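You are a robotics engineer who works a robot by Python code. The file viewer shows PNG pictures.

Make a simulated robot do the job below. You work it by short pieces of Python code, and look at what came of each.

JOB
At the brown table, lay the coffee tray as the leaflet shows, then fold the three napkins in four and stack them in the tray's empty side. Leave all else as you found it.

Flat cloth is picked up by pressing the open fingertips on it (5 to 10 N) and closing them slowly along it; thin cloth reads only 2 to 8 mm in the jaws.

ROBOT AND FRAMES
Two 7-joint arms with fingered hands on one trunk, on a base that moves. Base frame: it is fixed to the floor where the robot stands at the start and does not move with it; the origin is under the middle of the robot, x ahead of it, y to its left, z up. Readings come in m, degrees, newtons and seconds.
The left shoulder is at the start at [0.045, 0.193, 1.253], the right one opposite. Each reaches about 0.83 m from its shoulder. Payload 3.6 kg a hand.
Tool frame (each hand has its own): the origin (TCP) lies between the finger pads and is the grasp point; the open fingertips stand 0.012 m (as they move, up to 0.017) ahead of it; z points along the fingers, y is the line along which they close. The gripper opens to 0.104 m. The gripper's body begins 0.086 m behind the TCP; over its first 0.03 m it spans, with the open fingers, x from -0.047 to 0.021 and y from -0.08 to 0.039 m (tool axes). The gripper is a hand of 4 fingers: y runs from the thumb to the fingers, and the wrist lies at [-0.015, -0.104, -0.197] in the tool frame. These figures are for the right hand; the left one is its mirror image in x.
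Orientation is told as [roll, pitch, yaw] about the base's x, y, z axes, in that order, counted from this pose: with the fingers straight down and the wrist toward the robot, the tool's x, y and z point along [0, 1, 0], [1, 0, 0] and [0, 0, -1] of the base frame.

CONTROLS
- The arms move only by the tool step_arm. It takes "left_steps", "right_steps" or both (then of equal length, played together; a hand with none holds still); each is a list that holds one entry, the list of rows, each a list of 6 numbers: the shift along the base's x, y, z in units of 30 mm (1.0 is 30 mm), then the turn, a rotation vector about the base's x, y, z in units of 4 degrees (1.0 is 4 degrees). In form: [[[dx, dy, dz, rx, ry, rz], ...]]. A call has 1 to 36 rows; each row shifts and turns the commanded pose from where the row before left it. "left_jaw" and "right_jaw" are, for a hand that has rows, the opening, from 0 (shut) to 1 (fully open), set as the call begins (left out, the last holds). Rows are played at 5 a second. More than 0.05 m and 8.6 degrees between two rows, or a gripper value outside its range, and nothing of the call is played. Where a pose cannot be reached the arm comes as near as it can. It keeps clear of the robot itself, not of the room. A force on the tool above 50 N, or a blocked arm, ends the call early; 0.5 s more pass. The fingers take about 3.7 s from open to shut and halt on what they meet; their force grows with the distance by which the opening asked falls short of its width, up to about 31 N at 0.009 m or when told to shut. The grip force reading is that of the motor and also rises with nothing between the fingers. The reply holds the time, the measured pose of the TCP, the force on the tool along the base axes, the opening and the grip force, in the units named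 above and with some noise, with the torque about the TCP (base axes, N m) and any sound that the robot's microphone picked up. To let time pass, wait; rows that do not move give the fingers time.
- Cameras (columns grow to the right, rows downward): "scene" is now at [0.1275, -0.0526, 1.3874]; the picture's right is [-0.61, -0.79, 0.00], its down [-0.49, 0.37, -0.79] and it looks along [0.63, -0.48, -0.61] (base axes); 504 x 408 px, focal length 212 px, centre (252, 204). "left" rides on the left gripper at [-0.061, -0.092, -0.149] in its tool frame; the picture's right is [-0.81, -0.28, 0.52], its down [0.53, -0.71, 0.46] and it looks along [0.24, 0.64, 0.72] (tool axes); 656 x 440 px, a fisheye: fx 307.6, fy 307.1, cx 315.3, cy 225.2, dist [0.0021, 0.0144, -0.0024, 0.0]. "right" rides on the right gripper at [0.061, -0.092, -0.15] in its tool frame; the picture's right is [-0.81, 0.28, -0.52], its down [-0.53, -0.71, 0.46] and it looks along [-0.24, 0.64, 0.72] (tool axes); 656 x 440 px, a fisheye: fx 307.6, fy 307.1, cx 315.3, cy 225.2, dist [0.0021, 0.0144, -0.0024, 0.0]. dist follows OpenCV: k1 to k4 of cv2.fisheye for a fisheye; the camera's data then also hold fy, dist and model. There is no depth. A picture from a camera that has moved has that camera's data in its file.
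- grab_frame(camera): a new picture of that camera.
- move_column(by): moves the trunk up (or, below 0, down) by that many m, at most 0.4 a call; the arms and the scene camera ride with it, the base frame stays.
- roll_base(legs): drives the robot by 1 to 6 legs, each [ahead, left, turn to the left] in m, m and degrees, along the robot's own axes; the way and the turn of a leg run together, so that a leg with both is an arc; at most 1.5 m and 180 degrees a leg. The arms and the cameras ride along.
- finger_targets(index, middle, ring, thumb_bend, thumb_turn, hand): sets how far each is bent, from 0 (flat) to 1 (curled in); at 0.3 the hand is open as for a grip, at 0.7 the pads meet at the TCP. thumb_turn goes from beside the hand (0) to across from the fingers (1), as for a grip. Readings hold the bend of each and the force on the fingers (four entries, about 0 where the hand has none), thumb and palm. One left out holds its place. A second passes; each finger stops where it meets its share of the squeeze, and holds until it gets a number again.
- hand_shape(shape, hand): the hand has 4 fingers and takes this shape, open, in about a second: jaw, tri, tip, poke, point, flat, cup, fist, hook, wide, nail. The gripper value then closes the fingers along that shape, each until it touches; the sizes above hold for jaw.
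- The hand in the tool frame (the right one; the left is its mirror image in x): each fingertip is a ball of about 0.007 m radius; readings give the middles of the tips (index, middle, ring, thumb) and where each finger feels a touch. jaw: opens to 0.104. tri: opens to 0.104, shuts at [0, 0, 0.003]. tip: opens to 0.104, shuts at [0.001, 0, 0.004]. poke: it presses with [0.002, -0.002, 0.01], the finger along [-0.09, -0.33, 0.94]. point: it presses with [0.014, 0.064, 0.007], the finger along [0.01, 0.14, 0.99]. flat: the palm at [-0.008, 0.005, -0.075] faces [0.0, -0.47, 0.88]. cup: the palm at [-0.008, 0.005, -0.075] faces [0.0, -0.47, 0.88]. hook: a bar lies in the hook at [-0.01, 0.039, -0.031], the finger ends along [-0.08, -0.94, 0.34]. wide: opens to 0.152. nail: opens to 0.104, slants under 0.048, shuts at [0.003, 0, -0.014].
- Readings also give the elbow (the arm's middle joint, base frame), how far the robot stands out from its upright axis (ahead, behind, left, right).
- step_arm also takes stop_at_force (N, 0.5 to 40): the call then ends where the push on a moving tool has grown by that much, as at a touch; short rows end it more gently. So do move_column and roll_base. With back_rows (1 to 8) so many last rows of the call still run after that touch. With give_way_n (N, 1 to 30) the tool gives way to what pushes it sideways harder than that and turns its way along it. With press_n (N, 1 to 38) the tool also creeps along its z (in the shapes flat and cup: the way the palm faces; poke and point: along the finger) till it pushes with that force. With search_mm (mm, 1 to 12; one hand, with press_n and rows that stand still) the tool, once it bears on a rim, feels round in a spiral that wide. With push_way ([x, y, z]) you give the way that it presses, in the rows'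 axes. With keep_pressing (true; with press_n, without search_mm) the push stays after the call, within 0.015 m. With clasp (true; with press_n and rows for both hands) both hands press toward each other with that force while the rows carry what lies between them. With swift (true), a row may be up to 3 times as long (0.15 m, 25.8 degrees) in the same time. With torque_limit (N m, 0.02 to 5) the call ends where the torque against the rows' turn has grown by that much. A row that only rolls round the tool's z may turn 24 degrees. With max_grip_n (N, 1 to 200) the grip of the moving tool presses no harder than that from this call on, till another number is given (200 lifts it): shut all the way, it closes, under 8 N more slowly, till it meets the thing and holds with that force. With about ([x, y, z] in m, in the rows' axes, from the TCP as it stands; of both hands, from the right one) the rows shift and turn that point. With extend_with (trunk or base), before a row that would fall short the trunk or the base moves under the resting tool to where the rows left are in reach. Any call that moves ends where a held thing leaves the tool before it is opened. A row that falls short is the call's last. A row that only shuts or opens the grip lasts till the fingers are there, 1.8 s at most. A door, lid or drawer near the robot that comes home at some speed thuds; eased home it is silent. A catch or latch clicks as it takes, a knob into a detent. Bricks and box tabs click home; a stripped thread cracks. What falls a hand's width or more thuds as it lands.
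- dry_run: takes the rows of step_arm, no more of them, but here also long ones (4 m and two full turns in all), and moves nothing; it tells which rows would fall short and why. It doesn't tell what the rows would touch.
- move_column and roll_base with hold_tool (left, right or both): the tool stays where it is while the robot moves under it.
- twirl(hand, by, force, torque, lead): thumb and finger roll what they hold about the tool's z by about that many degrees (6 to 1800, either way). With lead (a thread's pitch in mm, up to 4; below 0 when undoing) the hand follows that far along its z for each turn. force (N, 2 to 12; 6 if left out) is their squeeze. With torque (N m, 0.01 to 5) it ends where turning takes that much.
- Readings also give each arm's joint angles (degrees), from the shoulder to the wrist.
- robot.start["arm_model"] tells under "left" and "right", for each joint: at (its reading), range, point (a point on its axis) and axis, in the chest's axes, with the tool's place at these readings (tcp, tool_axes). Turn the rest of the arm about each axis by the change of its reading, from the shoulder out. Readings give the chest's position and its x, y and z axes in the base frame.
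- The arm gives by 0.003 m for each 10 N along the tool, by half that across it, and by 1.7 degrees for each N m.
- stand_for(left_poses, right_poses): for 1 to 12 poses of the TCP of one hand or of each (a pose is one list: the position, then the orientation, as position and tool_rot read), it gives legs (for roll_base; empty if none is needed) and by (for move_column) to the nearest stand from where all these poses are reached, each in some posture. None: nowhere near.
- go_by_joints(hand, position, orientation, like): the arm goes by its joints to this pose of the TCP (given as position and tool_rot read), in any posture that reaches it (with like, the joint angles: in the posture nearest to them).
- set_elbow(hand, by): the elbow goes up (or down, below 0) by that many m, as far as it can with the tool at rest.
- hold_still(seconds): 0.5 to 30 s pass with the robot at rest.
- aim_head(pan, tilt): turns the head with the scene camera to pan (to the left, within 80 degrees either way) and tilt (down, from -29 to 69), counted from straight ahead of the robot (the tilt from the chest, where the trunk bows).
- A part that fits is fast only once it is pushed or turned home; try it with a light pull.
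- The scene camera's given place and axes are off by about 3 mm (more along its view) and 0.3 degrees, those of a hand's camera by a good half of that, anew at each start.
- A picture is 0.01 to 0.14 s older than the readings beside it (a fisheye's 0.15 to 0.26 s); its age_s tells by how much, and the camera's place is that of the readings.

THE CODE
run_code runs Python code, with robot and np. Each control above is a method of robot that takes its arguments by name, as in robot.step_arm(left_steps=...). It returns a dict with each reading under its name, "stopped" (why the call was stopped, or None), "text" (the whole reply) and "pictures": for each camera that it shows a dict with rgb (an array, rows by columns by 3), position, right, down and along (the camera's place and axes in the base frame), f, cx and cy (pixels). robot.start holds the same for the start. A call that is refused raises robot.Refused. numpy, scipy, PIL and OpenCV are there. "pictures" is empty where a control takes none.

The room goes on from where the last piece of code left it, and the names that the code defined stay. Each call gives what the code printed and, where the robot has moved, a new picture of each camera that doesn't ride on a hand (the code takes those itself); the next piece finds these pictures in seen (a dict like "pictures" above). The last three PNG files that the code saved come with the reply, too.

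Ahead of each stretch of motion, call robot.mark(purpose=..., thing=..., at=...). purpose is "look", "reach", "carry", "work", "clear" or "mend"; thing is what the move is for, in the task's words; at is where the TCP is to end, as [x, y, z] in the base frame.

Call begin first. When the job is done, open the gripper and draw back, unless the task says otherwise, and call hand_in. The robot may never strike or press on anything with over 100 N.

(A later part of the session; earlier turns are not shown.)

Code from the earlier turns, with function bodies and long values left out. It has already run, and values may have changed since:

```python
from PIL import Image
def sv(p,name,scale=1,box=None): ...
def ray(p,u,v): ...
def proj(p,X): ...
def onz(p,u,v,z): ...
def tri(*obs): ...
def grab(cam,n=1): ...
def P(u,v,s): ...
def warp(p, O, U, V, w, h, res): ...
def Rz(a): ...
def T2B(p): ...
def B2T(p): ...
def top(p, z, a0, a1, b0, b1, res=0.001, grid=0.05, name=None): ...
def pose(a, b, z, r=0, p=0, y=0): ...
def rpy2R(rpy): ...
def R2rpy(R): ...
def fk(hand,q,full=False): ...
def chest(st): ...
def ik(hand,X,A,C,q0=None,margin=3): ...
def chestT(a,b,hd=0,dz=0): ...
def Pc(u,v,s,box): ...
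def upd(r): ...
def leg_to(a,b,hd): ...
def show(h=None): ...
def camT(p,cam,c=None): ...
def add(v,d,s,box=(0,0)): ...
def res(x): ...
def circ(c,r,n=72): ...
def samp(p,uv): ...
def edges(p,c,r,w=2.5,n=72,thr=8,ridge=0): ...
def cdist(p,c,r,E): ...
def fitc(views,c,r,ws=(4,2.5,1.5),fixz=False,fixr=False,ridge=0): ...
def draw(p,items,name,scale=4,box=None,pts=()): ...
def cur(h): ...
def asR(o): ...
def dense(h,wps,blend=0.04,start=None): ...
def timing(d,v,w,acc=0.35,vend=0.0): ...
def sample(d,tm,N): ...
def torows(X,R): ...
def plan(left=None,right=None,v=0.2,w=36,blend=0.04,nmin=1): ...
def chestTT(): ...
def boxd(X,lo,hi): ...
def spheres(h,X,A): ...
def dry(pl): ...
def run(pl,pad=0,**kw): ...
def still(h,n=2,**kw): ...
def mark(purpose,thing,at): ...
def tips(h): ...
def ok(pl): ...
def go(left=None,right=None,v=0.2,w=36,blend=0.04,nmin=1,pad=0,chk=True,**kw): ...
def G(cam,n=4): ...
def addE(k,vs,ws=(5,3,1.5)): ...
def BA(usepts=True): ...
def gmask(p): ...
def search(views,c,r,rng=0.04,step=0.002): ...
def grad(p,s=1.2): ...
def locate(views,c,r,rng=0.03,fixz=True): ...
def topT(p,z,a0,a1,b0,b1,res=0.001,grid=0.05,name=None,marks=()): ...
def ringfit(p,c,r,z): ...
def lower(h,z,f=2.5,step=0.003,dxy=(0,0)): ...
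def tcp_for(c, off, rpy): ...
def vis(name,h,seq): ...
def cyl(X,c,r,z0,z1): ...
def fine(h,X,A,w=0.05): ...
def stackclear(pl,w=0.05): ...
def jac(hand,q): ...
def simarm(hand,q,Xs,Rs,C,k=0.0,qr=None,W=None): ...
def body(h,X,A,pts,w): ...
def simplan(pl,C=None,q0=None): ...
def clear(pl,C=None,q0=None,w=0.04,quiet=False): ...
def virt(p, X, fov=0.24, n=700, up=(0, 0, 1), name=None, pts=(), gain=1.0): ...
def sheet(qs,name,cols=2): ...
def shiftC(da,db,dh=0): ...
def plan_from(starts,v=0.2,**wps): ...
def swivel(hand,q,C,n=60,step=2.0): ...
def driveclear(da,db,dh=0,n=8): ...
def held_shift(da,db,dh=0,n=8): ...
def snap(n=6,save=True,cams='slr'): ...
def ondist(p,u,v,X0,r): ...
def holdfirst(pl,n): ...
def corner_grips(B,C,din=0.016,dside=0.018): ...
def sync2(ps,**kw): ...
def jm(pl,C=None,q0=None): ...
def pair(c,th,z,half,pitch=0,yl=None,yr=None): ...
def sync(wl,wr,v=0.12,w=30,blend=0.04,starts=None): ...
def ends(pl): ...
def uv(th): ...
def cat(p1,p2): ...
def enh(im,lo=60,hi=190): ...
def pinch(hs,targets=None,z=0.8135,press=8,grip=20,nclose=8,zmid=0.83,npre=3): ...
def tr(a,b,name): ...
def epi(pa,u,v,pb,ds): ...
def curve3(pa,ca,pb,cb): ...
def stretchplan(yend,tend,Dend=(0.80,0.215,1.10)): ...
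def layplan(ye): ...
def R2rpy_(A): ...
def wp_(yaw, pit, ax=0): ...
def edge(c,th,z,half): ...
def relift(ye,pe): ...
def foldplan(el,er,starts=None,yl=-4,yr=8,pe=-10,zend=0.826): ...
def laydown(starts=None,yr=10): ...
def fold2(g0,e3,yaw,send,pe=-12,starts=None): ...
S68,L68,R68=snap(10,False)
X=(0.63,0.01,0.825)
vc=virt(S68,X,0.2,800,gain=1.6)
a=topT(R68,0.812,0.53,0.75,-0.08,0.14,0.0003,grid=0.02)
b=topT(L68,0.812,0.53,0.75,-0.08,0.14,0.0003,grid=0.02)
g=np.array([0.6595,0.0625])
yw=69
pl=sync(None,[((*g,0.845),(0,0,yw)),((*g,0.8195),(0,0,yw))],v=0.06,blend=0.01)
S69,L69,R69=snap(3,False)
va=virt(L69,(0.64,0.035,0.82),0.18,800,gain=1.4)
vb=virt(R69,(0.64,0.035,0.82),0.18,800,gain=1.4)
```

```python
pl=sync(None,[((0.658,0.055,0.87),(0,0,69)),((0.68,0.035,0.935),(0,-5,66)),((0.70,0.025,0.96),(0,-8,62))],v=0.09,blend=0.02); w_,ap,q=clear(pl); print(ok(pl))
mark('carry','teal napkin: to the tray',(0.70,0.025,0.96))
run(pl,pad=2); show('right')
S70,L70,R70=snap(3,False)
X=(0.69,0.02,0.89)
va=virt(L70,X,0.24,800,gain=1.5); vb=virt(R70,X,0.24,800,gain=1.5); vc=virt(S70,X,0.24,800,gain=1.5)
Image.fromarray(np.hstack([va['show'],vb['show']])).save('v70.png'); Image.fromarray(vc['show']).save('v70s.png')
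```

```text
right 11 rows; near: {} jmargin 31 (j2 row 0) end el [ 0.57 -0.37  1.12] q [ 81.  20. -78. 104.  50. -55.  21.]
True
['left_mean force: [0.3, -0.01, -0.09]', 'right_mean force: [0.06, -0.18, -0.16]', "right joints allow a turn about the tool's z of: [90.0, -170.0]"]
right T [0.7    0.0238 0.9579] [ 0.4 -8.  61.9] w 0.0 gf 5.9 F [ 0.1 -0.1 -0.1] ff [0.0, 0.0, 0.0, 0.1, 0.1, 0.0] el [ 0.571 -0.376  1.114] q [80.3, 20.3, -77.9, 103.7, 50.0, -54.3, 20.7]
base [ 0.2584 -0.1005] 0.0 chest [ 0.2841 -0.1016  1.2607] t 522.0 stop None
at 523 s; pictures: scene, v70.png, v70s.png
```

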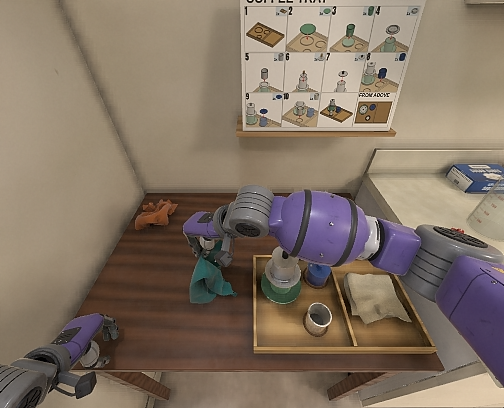

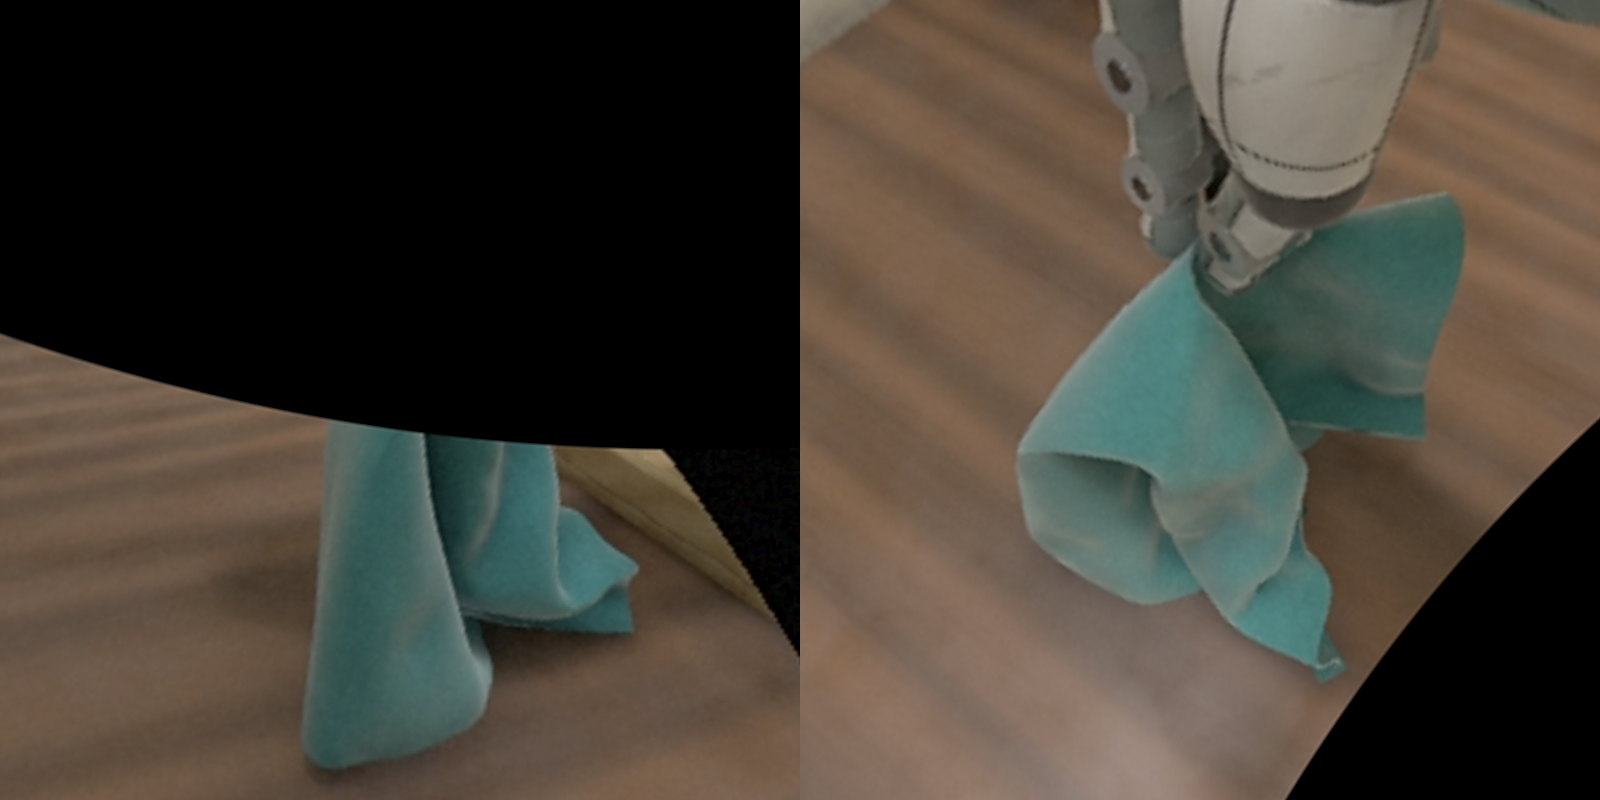

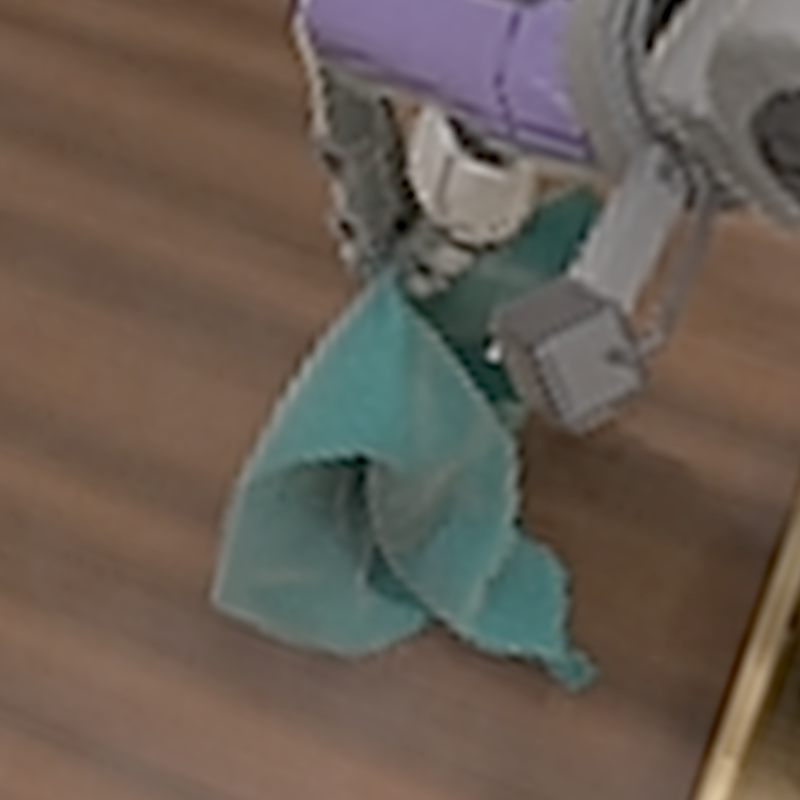

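```python
wr=[((0.715,0.02,0.935),(0,-8,68)),((0.722,0.06,0.895),(0,-6,72)),((0.724,0.11,0.85),(0,-4,75)),((0.724,0.128,0.826),(0,-4,75))]
pl=sync(None,wr,v=0.09,blend=0.02); w_,ap,q=clear(pl); print(jm(pl))
if ok(pl) and min(w_,ap)>0.01:
    mark('mend','teal napkin: set it back to reopen it',(0.724,0.128,0.826))
    run(pl); show('right')
    S71,L71,R71=snap(4,True,'lr')
    a=topT(L71,0.81,0.53,0.85,-0.11,0.23,0.0005); b=topT(R71,0.81,0.53,0.85,-0.11,0.23,0.0005)
    Image.fromarray(np.hstack([a,b])).save('t71.png')
```

```text
right 12 rows; near: {} jmargin 16 (j2 row 12) end el [ 0.56 -0.23  1.09] q [ 76.  -7. -85.  55.  70. -38. -18.]
{'right': 16.0}
["right joints allow a turn about the tool's z of: [0.0, -20.0]"]
right T [0.7239 0.1275 0.8257] [ 0.  -3.9 74.9] w 0.0 gf 5.5 F [ 0.5 -0.2  0.1] ff [0.0, 0.0, 0.1, 0.0, 0.0, 0.1] el [ 0.559 -0.228  1.086] q [75.2, -7.0, -83.8, 54.6, 68.9, -39.3, -18.7]
base [ 0.2584 -0.1005] 0.0 chest [ 0.284  -0.1017  1.2607] t 525.6 stop None
at 526 s; pictures: scene, l.png, r.png, t71.png
```

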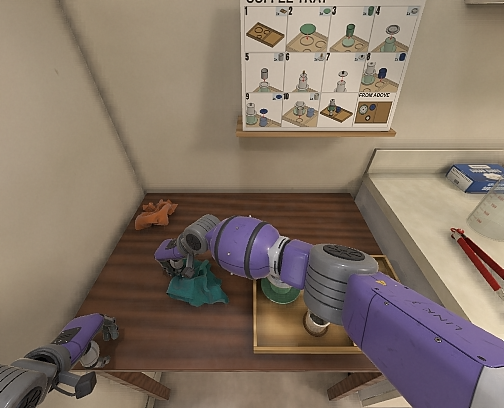

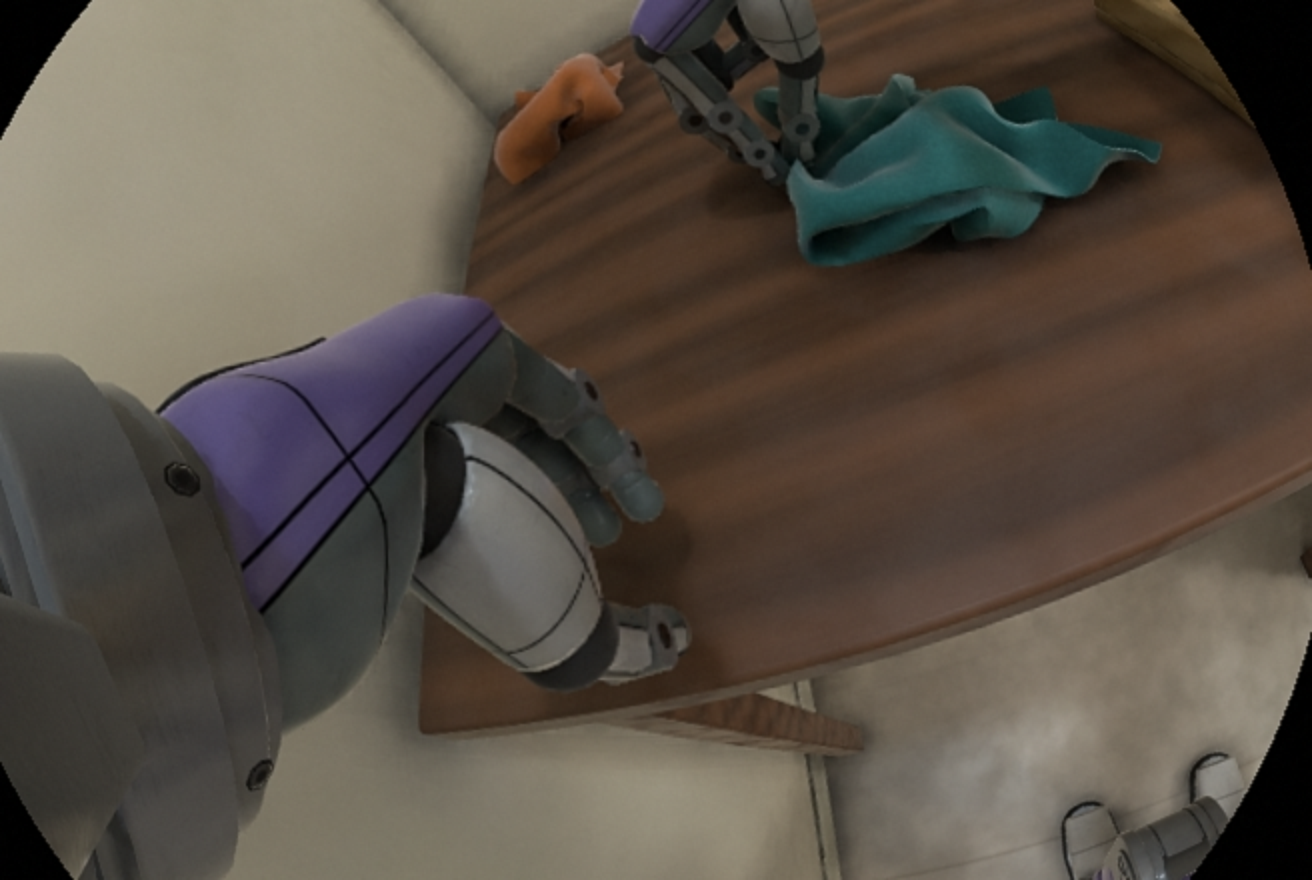

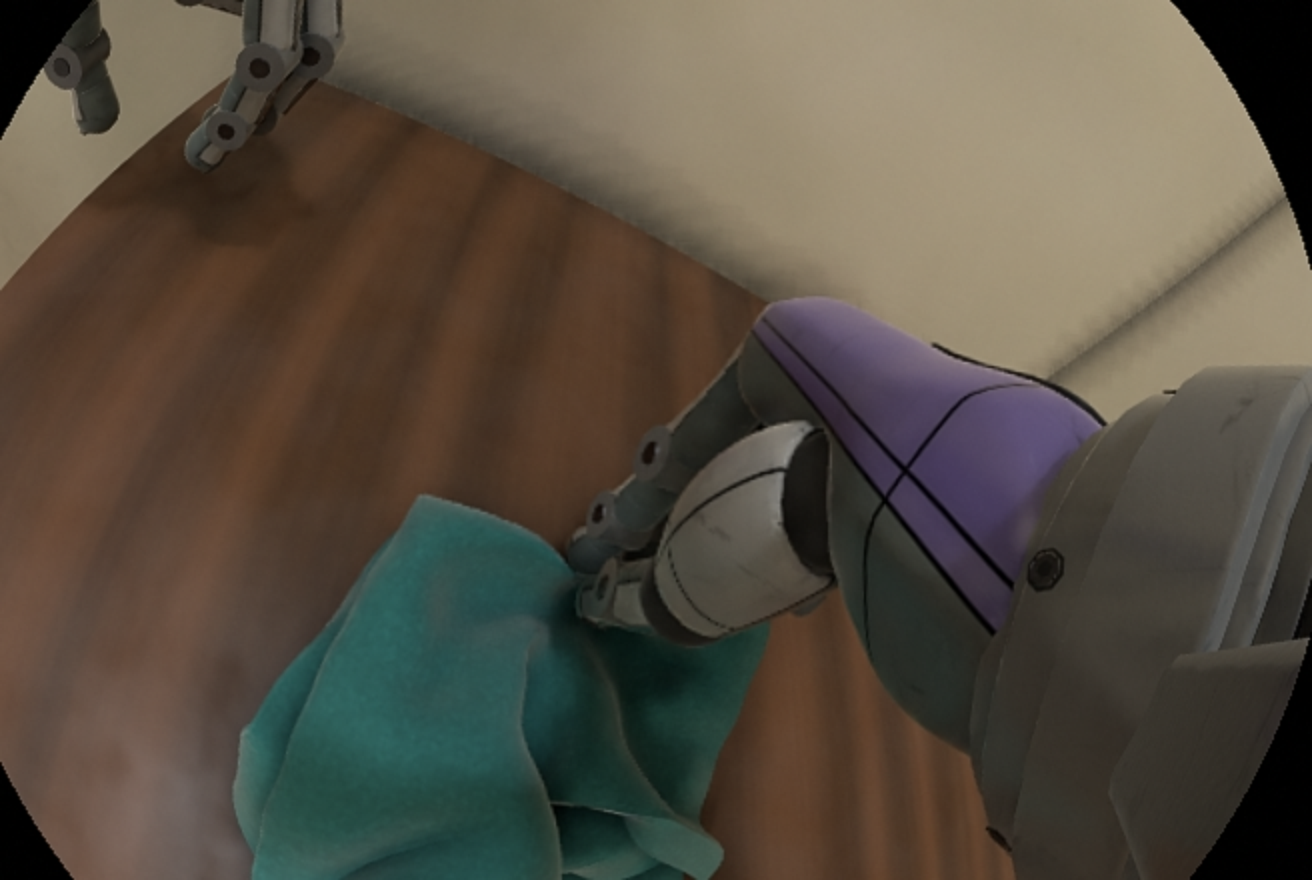

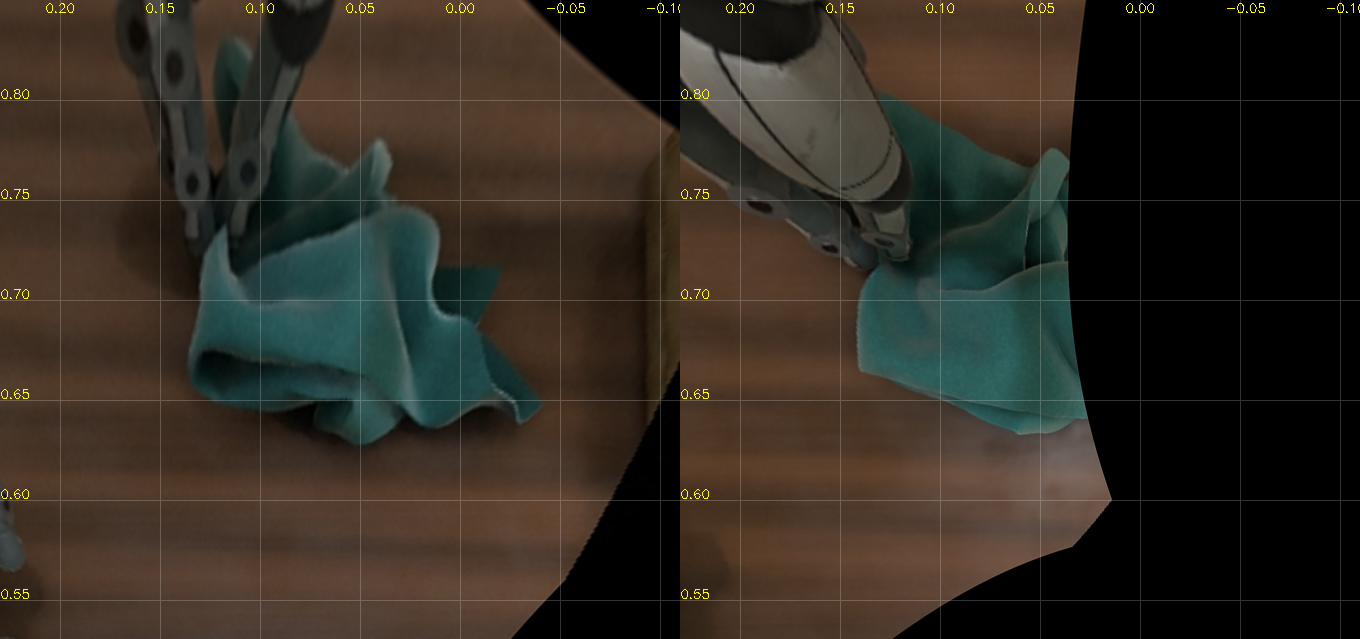

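```python
wr=[((0.724,0.128,0.87),(0,-2,70)),((0.725,0.06,0.90),(0,0,35)),((0.725,-0.02,0.885),(0,0,0))]
pl=holdfirst(sync(None,wr,v=0.11,w=40,blend=0.03),3); w_,ap,q=clear(pl); print(jm(pl))
if ok(pl) and min(w_,ap)>0.01:
    mark('mend','teal napkin: to its free corners',(0.725,-0.02,0.885))
    run(pl,right_jaw=0.3); show('right')
    S72,L72,R72=snap(8,False)
    X=(0.70,0.04,0.815)
    va=virt(L72,X,0.24,800,gain=1.6); vb=virt(R72,X,0.24,800,gain=1.6)
    Image.fromarray(np.hstack([va['show'],vb['show']])).save('v72.png')
    a=topT(L72,0.808,0.58,0.85,-0.09,0.18,0.0004); b=topT(R72,0.808,0.58,0.85,-0.09,0.18,0.0004)
    Image.fromarray(np.hstack([a,b])).save('t72.png')
```

```text
right 16 rows; near: {} jmargin 16 (j2 row 0) end el [ 0.55 -0.32  1.07] q [ 71.   9. -80.  96.  17. -90.  79.]
{'right': 16.0}
["right joints allow a turn about the tool's z of: [90.0, -150.0]"]
right T [ 0.7252 -0.0204  0.8846] [-0.4 -0.3 -0.1] w 0.0299 gf 0.0 F [ 0.4 -0.1 -0.1] ff [0.1, 0.0, 0.1, 0.0, 0.0, 0.0] el [ 0.553 -0.315  1.068] q [71.2, 9.1, -79.7, 96.0, 16.3, -90.1, 79.2]
base [ 0.2584 -0.1004] 0.0 chest [ 0.2839 -0.1016  1.2612] t 530.2 stop None
at 530 s; pictures: scene, v72.png, t72.png
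```

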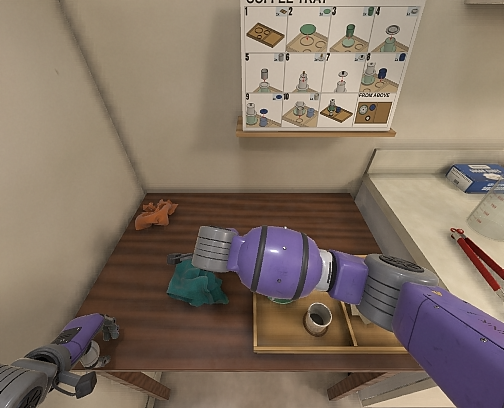

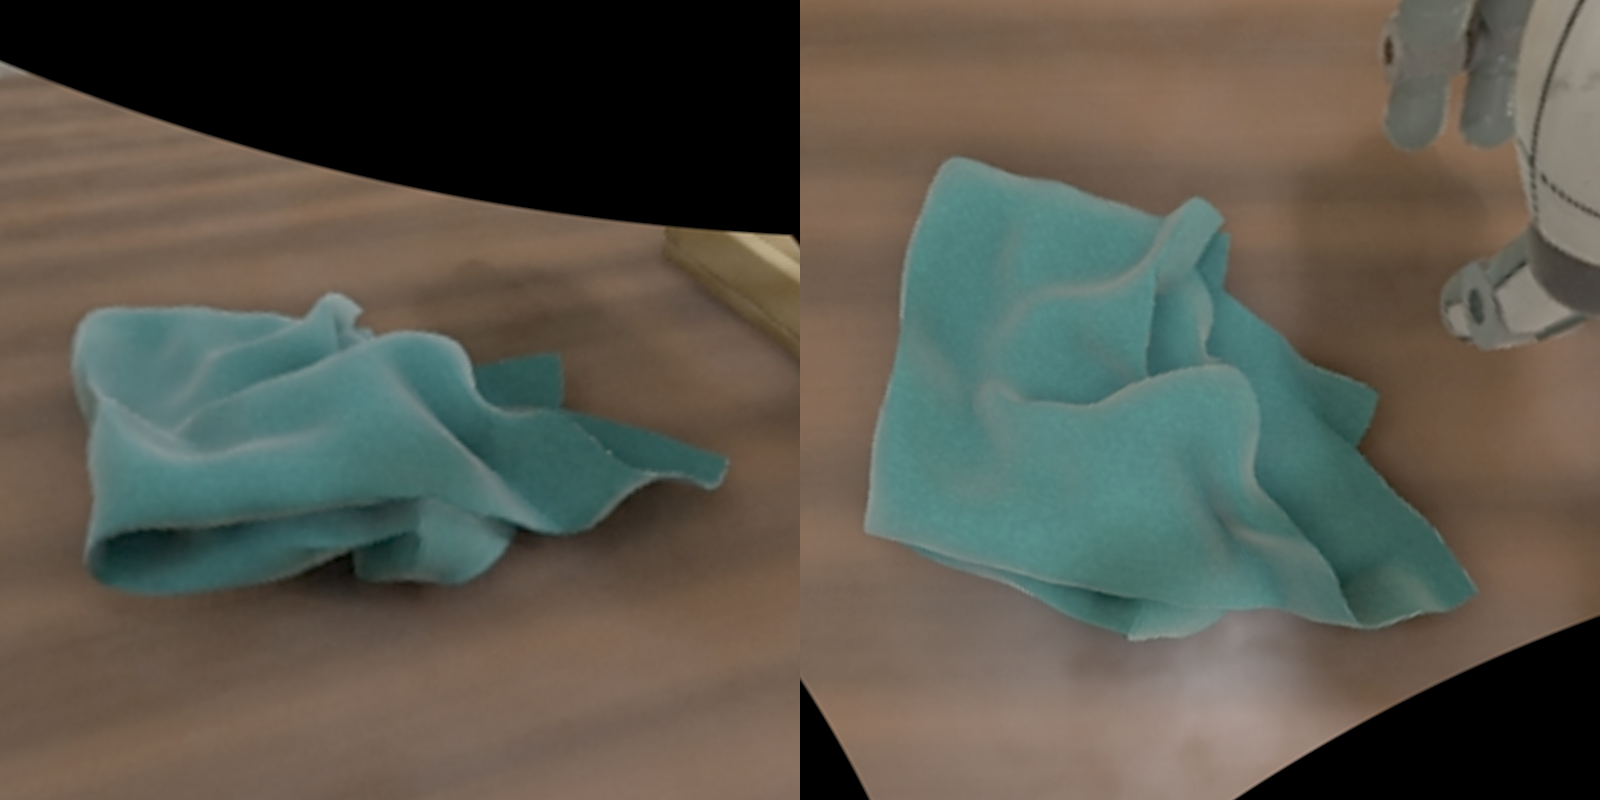

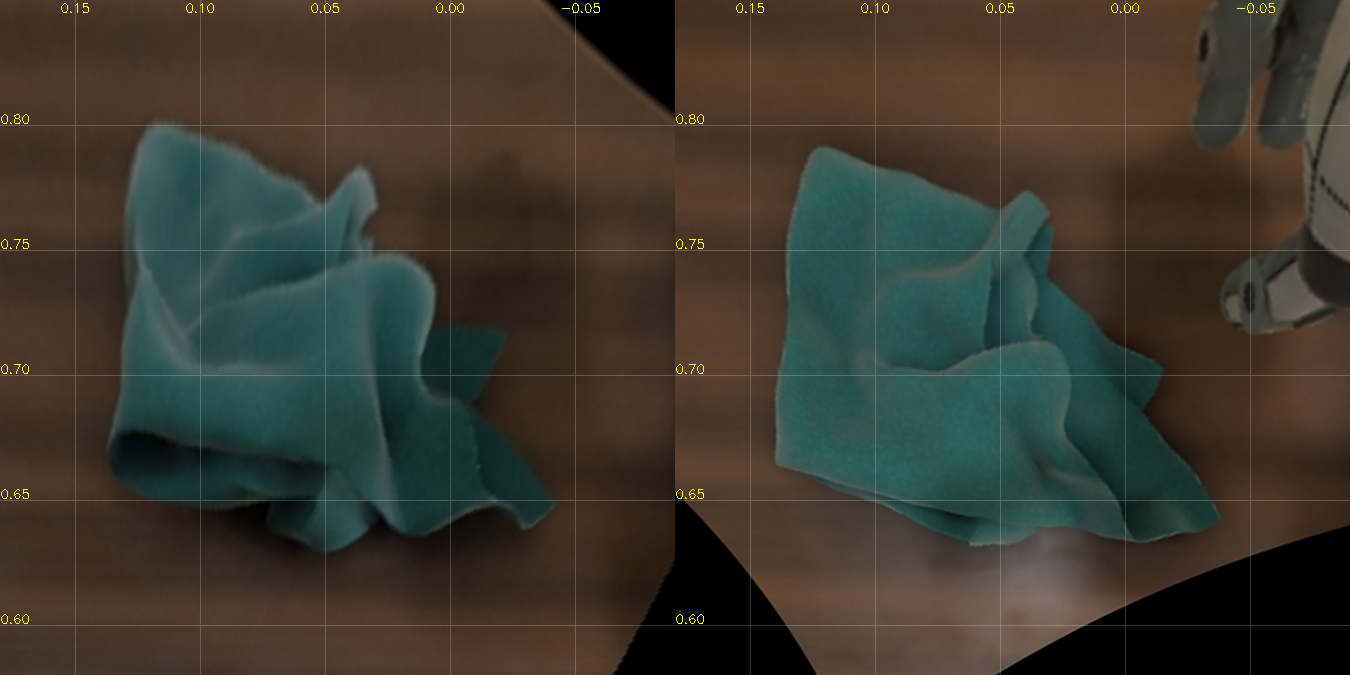

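```python
X=(0.66,-0.01,0.815)
va=virt(L72,X,0.11,800,gain=1.8); vb=virt(R72,X,0.11,800,gain=1.8); vc=virt(S72,X,0.11,800,gain=1.8)
Image.fromarray(np.hstack([va['show'],vb['show']])).save('v72b.png'); Image.fromarray(vc['show']).save('v72c.png')
```

```text
at 530 s; pictures: v72b.png, v72c.png
```

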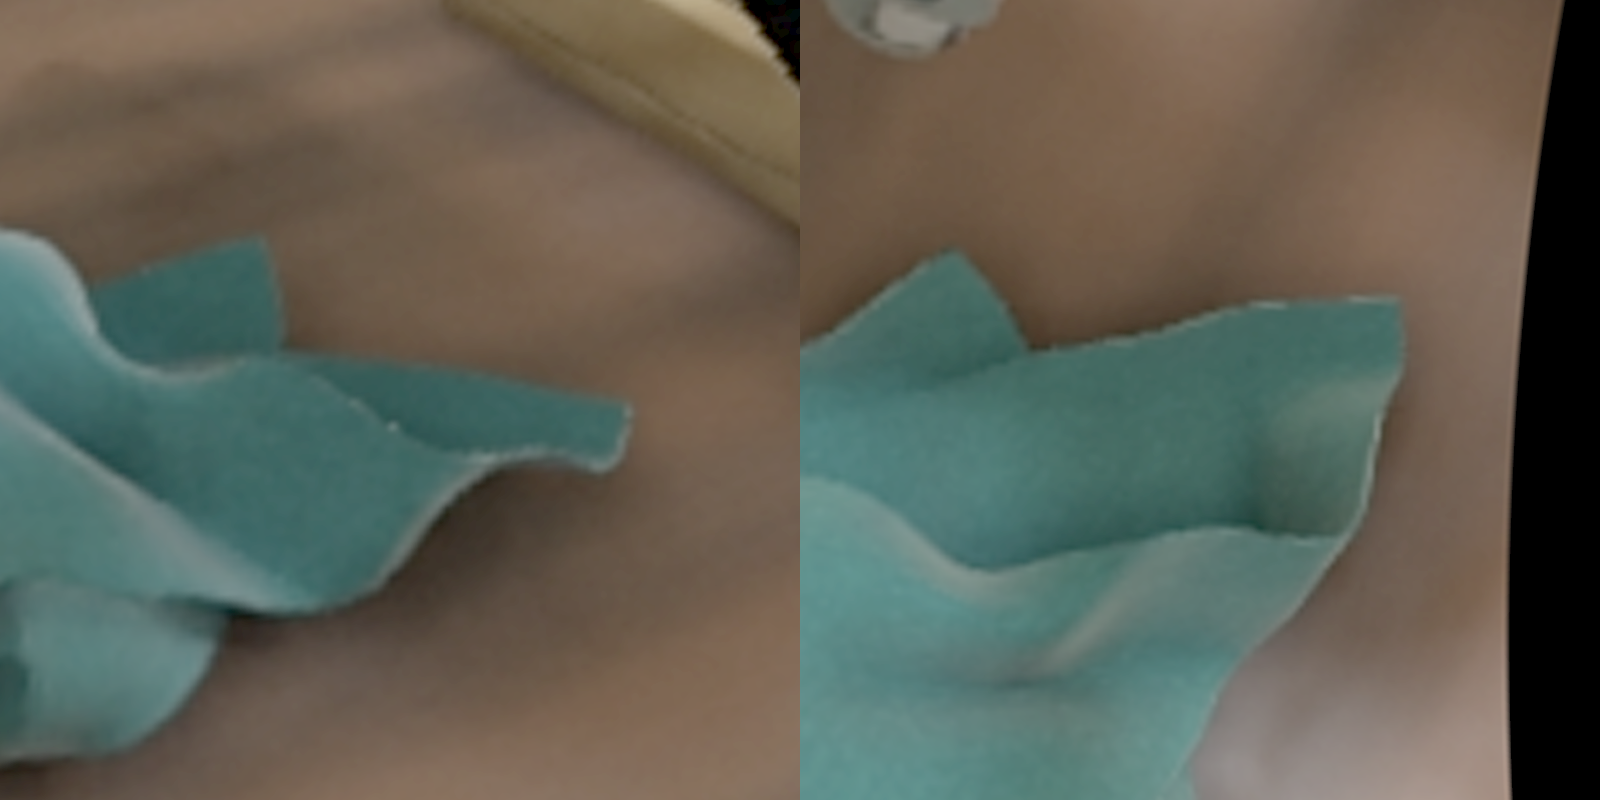

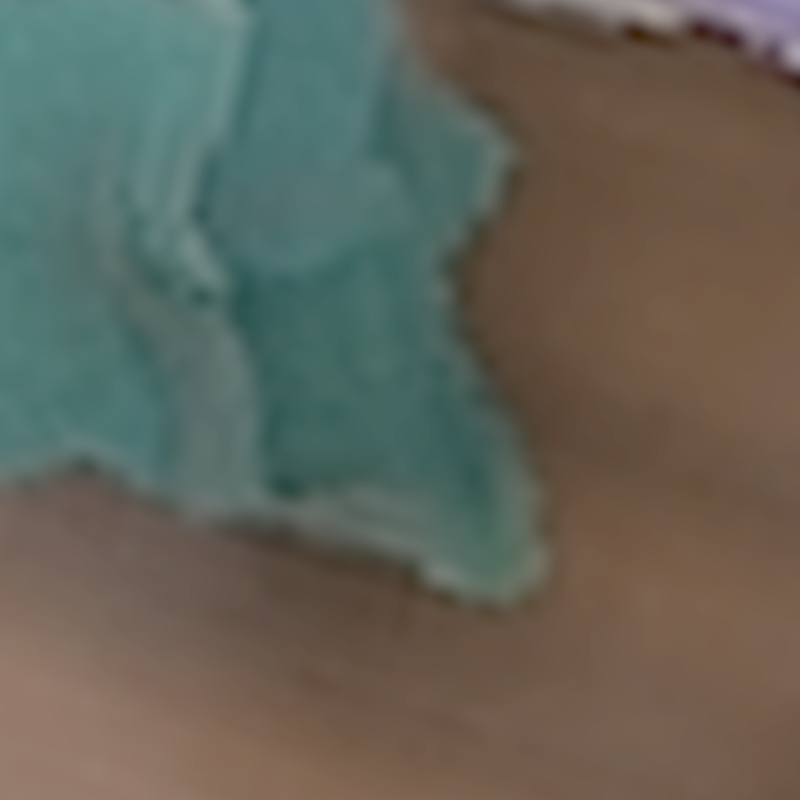

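```python
for nm,a_,b_ in [('C1',(630,405),(598,298)),('C2',(262,236),(155,250)),('junction',(480,460),(540,540)),('k',(603,470),(600,365))]:
    X_,r=tri((va,*a_),(vb,*b_)); print(nm,X_.round(4),r)
print('long hem'); _=curve3(vb,[(260,348),(350,330),(450,305),(530,300)],va,[(280,350),(400,362),(500,378),(580,398),(630,405)])
print('wall'); _=curve3(vb,[(585,410),(572,460),(560,510),(500,610),(440,665)],va,[(603,470),(545,452),(490,462),(440,510),(385,585),(300,612),(230,605)])
print('upper'); _=curve3(vb,[(480,535),(400,530),(300,550),(190,572)],va,[(480,460),(395,428),(320,378),(265,357),(180,375),(120,360)])
```

```text
C1 [ 0.6422 -0.0362  0.8139] [0.0, 0.0]
C2 [ 0.6989 -0.0121  0.821 ] [0.0, 0.0]
junction [ 0.6333 -0.0012  0.8247] [0.002, 0.002]
k [ 0.638  -0.0289  0.8086] [0.0003, 0.0003]
long hem
(260, 348) [307. 353.] [ 0.6815 -0.0086  0.8113] [0.0, 0.0]
(350, 330) [392. 361.] [ 0.6712 -0.0164  0.8125] [0.0, 0.0]
(450, 305) [493. 377.] [ 0.6604 -0.0263  0.8121] [0.0, 0.0]
(530, 300) [567. 395.] [ 0.6507 -0.032   0.8124] [0.0, 0.0]
wall
(585, 410) [564. 458.] [ 0.6368 -0.0204  0.815 ] [0.0, 0.0]
(572, 460) [523. 456.] [ 0.6352 -0.0121  0.8199] [0.0, 0.0]
(560, 510) [484. 468.] [ 0.6337 -0.0047  0.8222] [0.0, 0.0]
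(500, 610) [391. 576.] [0.6349 0.0088 0.8098] [0.0, 0.0]
(440, 665) [308. 609.] [0.6389 0.0188 0.8064] [0.0, 0.0]
upper
(480, 535) [392. 426.] [0.6413 0.0042 0.8279] [0.0, 0.0]
(400, 530) [321. 379.] [0.6503 0.0088 0.8318] [0.0, 0.0]
(300, 550) [228. 365.] [0.6602 0.0167 0.8314] [0.0, 0.0]
(190, 572) [128. 362.] [0.6715 0.0252 0.8288] [0.0, 0.0]
at 530 s; pictures: none, as the robot has not moved
```

```python
gC=np.array([0.641,-0.019])
for rp_,ry in [((0.80,-0.075,0.94),55),((0.82,-0.09,0.96),45),((0.80,-0.10,0.99),40)]:
    wl=[((0.56,0.16,0.87),(0,0,8)),((0.61,0.04,0.875),(0,0,-5)),((*gC,0.845),(0,0,-10))]
    wr=[((0.765,-0.045,0.925),(0,0,ry*0.6)),(rp_,(0,0,ry)),(rp_,(0,0,ry))]
    pl=sync(wl,wr,v=0.12,w=40); print(rp_); w_,ap,q=clear(pl); print(jm(pl),ok(pl))
```

```text
(0.8, -0.075, 0.94)
left 15 rows; near: {} jmargin 2 (j4 row 6) end el [0.31 0.16 0.95] q [ 15.  14. -26. 125.  -1. -80.  21.]
right 15 rows; near: {} jmargin 25 (j6 row 0) end el [ 0.58 -0.4   1.15] q [ 86.  25. -78.  85.  67. -54.   4.]
{'left': 2.0, 'right': 25.0} True
(0.82, -0.09, 0.96)
left 14 rows; near: {} jmargin 2 (j4 row 5) end el [0.31 0.16 0.95] q [ 15.  14. -26. 125.  -1. -80.  21.]
right 14 rows; near: {} jmargin 25 (j6 row 0) end el [ 0.58 -0.4   1.15] q [ 87.  25. -75.  86.  61. -57.  15.]
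{'left': 2.0, 'right': 25.0} True
(0.8, -0.1, 0.99)
left 13 rows; near: {} jmargin 2 (j4 row 4) end el [0.31 0.16 0.95] q [ 15.  14. -26. 125.  -1. -80.  21.]
right 13 rows; near: {} jmargin 25 (j6 row 0) end el [ 0.57 -0.42  1.16] q [ 87.  29. -73.  95.  57. -64.  25.]
{'left': 2.0, 'right': 25.0} True
at 530 s; pictures: scene
```

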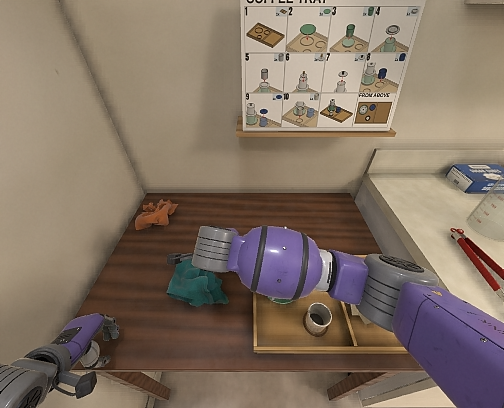

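```python
rp_=(0.81,-0.08,0.955); ry=30
wl=[((0.59,0.165,0.852),(0,0,8)),((0.622,0.05,0.856),(0,0,-5)),((*gC,0.842),(0,0,-10))]
wr=[((0.77,-0.045,0.93),(0,0,ry*0.6)),(rp_,(0,0,ry)),(rp_,(0,0,ry))]
pl=sync(wl,wr,v=0.12,w=40); w_,ap,q=clear(pl); print(jm(pl),w_,ap)
if ok(pl) and min(w_,ap)>0.015 and min(jm(pl).values())>3:
    mark('mend','teal napkin: upper free corner',(*gC,0.812))
    run(pl,left_jaw=0.25); show('left'); print(tips('left').round(3))
    S73,L73,R73=snap(4,False)
    X=(0.65,-0.01,0.815)
    va=virt(L73,X,0.14,800,gain=1.6,pts=[(*t_[:2],0.808) for t_ in tips('left')[[0,1,3]]]); vb=virt(R73,X,0.14,800,gain=1.6)
    Image.fromarray(np.hstack([va['show'],vb['show']])).save('v73.png')
```

```text
left 13 rows; near: {} jmargin 6 (j4 row 0) end el [0.31 0.16 0.95] q [ 14.  14. -26. 125.  -2. -79.  21.]
right 13 rows; near: {} jmargin 25 (j6 row 0) end el [ 0.58 -0.39  1.13] q [ 83.  23. -73.  91.  45. -65.  37.]
{'left': 6.0, 'right': 25.0} 0.064 0.09872872335244173
["left joints allow a turn about the tool's z of: [170.0, -30.0]", "right joints allow a turn about the tool's z of: [120.0, -90.0]"]
left T [ 0.6418 -0.0191  0.8421] [  0.3   0.2 -10.3] w 0.0255 gf 0.0 F [ 0.2  0.2 -0.2] ff [0.0, 0.1, 0.0, 0.1, 0.0, 0.1] el [0.305 0.153 0.947] q [14.6, 13.7, -25.5, 124.8, -1.7, -79.9, 19.6]
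base [ 0.2584 -0.1005] 0.0 chest [ 0.2843 -0.1017  1.2605] t 533.2 stop None
[[ 0.66  -0.031  0.838]
 [ 0.662 -0.014  0.838]
 [ 0.64   0.007  0.898]
 [ 0.622 -0.016  0.839]]
at 533 s; pictures: scene, v73.png
```

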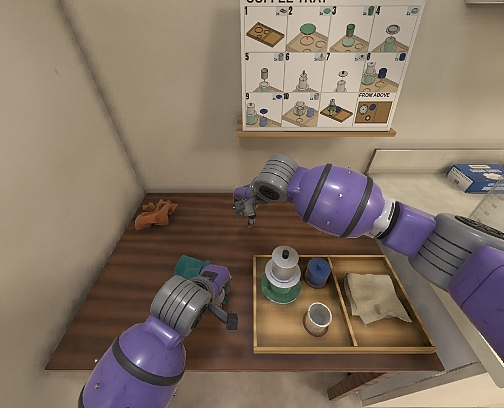

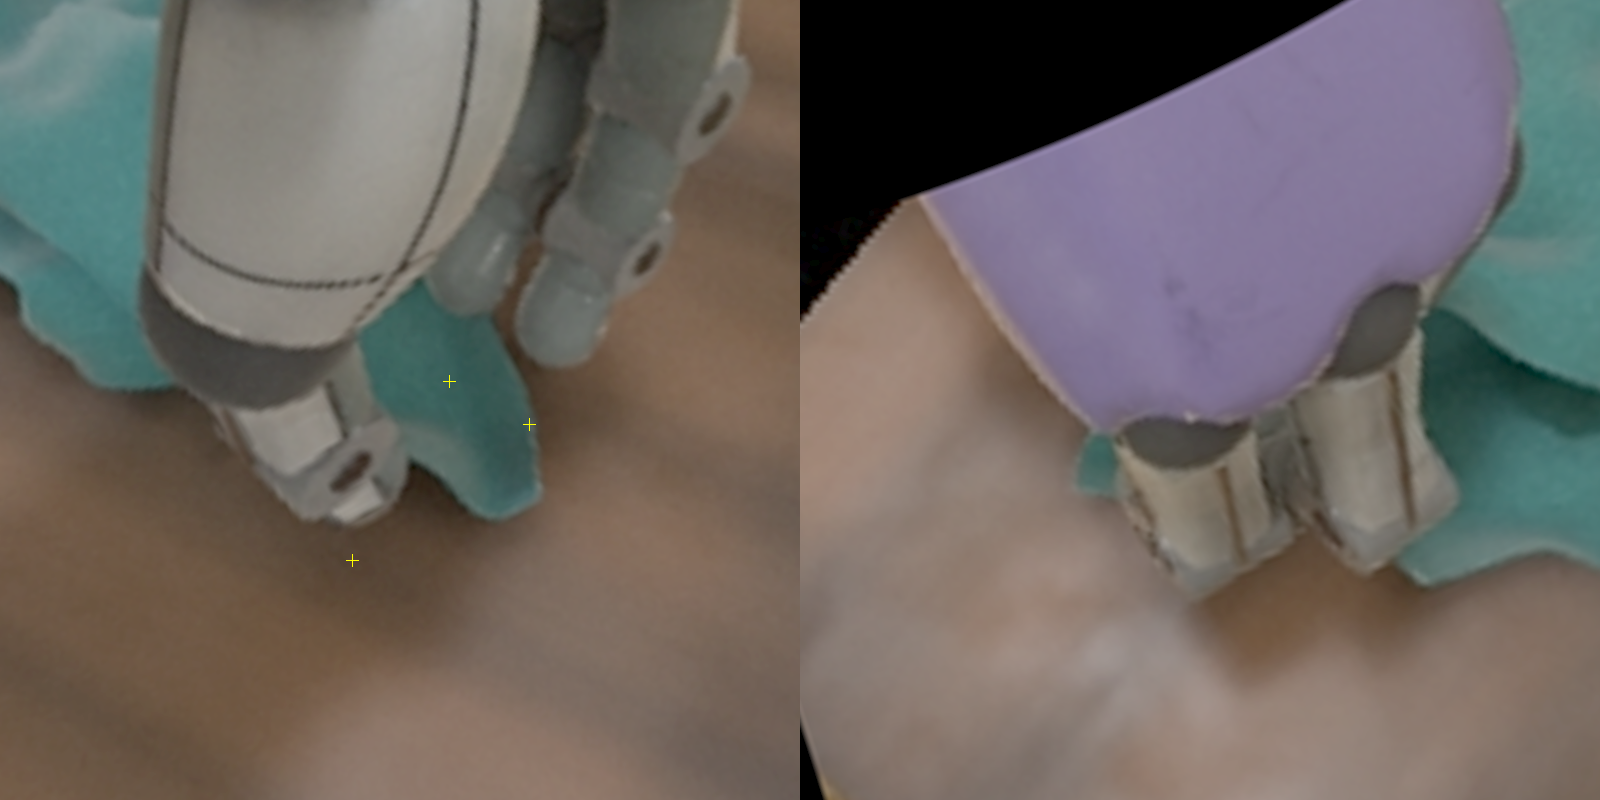

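```python
pinch(['left'],{'left':np.array([0.6435,-0.0165])},press=4,grip=16,npre=2,nclose=7)
S74,L74,R74=snap(3,False)
X=(0.65,-0.01,0.815)
va=virt(L74,X,0.14,800,gain=1.6); vb=virt(R74,X,0.14,800,gain=1.6)
Image.fromarray(np.hstack([va['show'],vb['show']])).save('v74.png')
```

```text
["left joints allow a turn about the tool's z of: [180.0, -30.0]"]
['left_mean force: [0.31, -0.17, 1.77]', 'left_touch: [[-0.0114, 0.0206, 0.0115], -, -, [-0.0037, -0.0243, 0.0122]]', 'right_mean force: [0.23, -0.08, 0.07]', "left joints allow a turn about the tool's z of: [180.0, -20.0]"] None
left pressed  [[0.662, -0.029, 0.808], [0.663, -0.012, 0.808], [0.642, 0.01, 0.868], [0.623, -0.013, 0.809]]
['left_mean force: [0.04, -0.39, 3.58]', 'left_touch: [-, -, -, [-0.0014, -0.0124, 0.0128]]', 'right_mean force: [0.3, -0.13, 0.04]', "left joints allow a turn about the tool's z of: [180.0, -20.0]"] None
left T [ 0.6428 -0.0168  0.8129] [  0.1   0.2 -10.3] w 0.0 gf 16.3 F [0.3 0.  2.9] ff [0.1, 0.1, 0.0, 0.0, 1.8, 0.0] el [0.297 0.155 0.947] q [13.0, 14.1, -25.4, 120.2, -2.0, -73.7, 20.0]
base [ 0.2584 -0.1005] 0.0 chest [ 0.2841 -0.1018  1.2605] t 538.4 stop None
left [[-0.0088, 0.0005, 0.0028], [0.0086, 0.0015, 0.0038], [0.0245, -0.0044, -0.0658], [0.0014, -0.0078, 0.0036]]
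at 538 s; pictures: scene, v74.png
```

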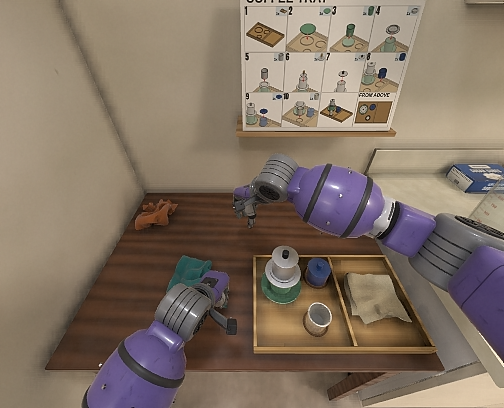

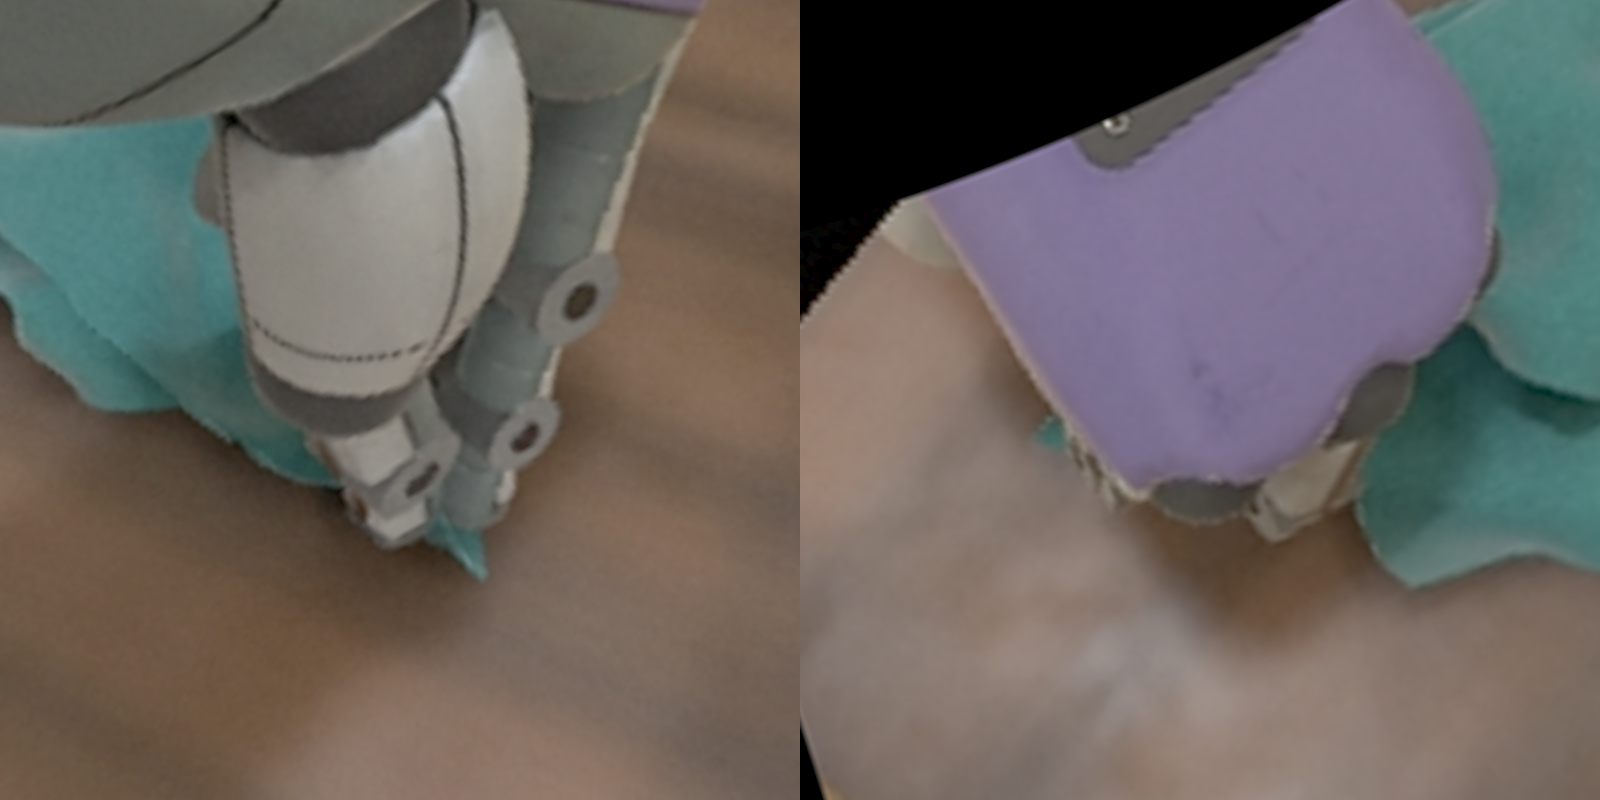

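```python
wl=[((0.668,-0.005,0.868),(0,-5,-10)),((0.725,0.10,0.915),(0,-8,-12)),((0.765,0.185,0.89),(0,-8,-15)),((0.765,0.187,0.888),(0,-8,-15))]
wr=[(rp_,(0,0,30)),((0.79,-0.07,0.94),(0,0,25)),((0.73,-0.04,0.89),(0,0,5)),((0.705,-0.025,0.868),(0,0,-5))]
pl=sync(wl,wr,v=0.10,w=40); w_,ap,q=clear(pl); print(jm(pl),w_,ap)
if ok(pl) and min(w_,ap)>0.015 and min(jm(pl).values())>3:
    mark('mend','teal napkin: open it by the upper corner',(0.765,0.187,0.888))
    run(pl); show('left'); show('right')
    S75,L75,R75=snap(4,True,'lr')
    a=topT(L75,0.808,0.58,0.85,-0.09,0.23,0.0005); b=topT(R75,0.808,0.58,0.85,-0.09,0.23,0.0005)
    Image.fromarray(np.hstack([a,b])).save('t75.png')
```

```text
left 18 rows; near: {} jmargin 18 (j4 row 5) end el [0.36 0.27 1.  ] q [ 26.  35.  -2. 105.  41. -63.  -4.]
right 18 rows; near: {} jmargin 21 (j6 row 18) end el [ 0.54 -0.31  1.05] q [ 68.   9. -80.  98.  13. -94.  84.]
{'left': 18.0, 'right': 21.0} 0.049 0.0525770135119759
["left joints allow a turn about the tool's z of: [180.0, -70.0]", "right joints allow a turn about the tool's z of: [40.0, -170.0]"]
left T [0.7651 0.1871 0.8863] [  0.   -8.4 -14.6] w 0.0 gf 16.4 F [ 0.2 -0.  -0.1] ff [0.1, 0.0, 0.1, 0.0, 0.1, 0.0] el [0.361 0.271 1.005] q [25.4, 35.6, -2.5, 104.7, 40.4, -61.5, -4.0]
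base [ 0.2584 -0.1005] 0.0 chest [ 0.2838 -0.1018  1.2611] t 542.3 stop None
right T [ 0.7048 -0.0253  0.8673] [ 0.4  0.  -5. ] w 0.0299 gf 0.0 F [ 0.2 -0.2 -0.1] ff [0.0, 0.0, 0.0, 0.0, 0.0, 0.0] el [ 0.541 -0.316  1.053] q [67.9, 9.2, -80.8, 97.7, 13.0, -93.3, 85.0]
base [ 0.2584 -0.1005] 0.0 chest [ 0.2838 -0.1018  1.2611] t 542.3 stop None
at 542 s; pictures: scene, l.png, r.png, t75.png
```

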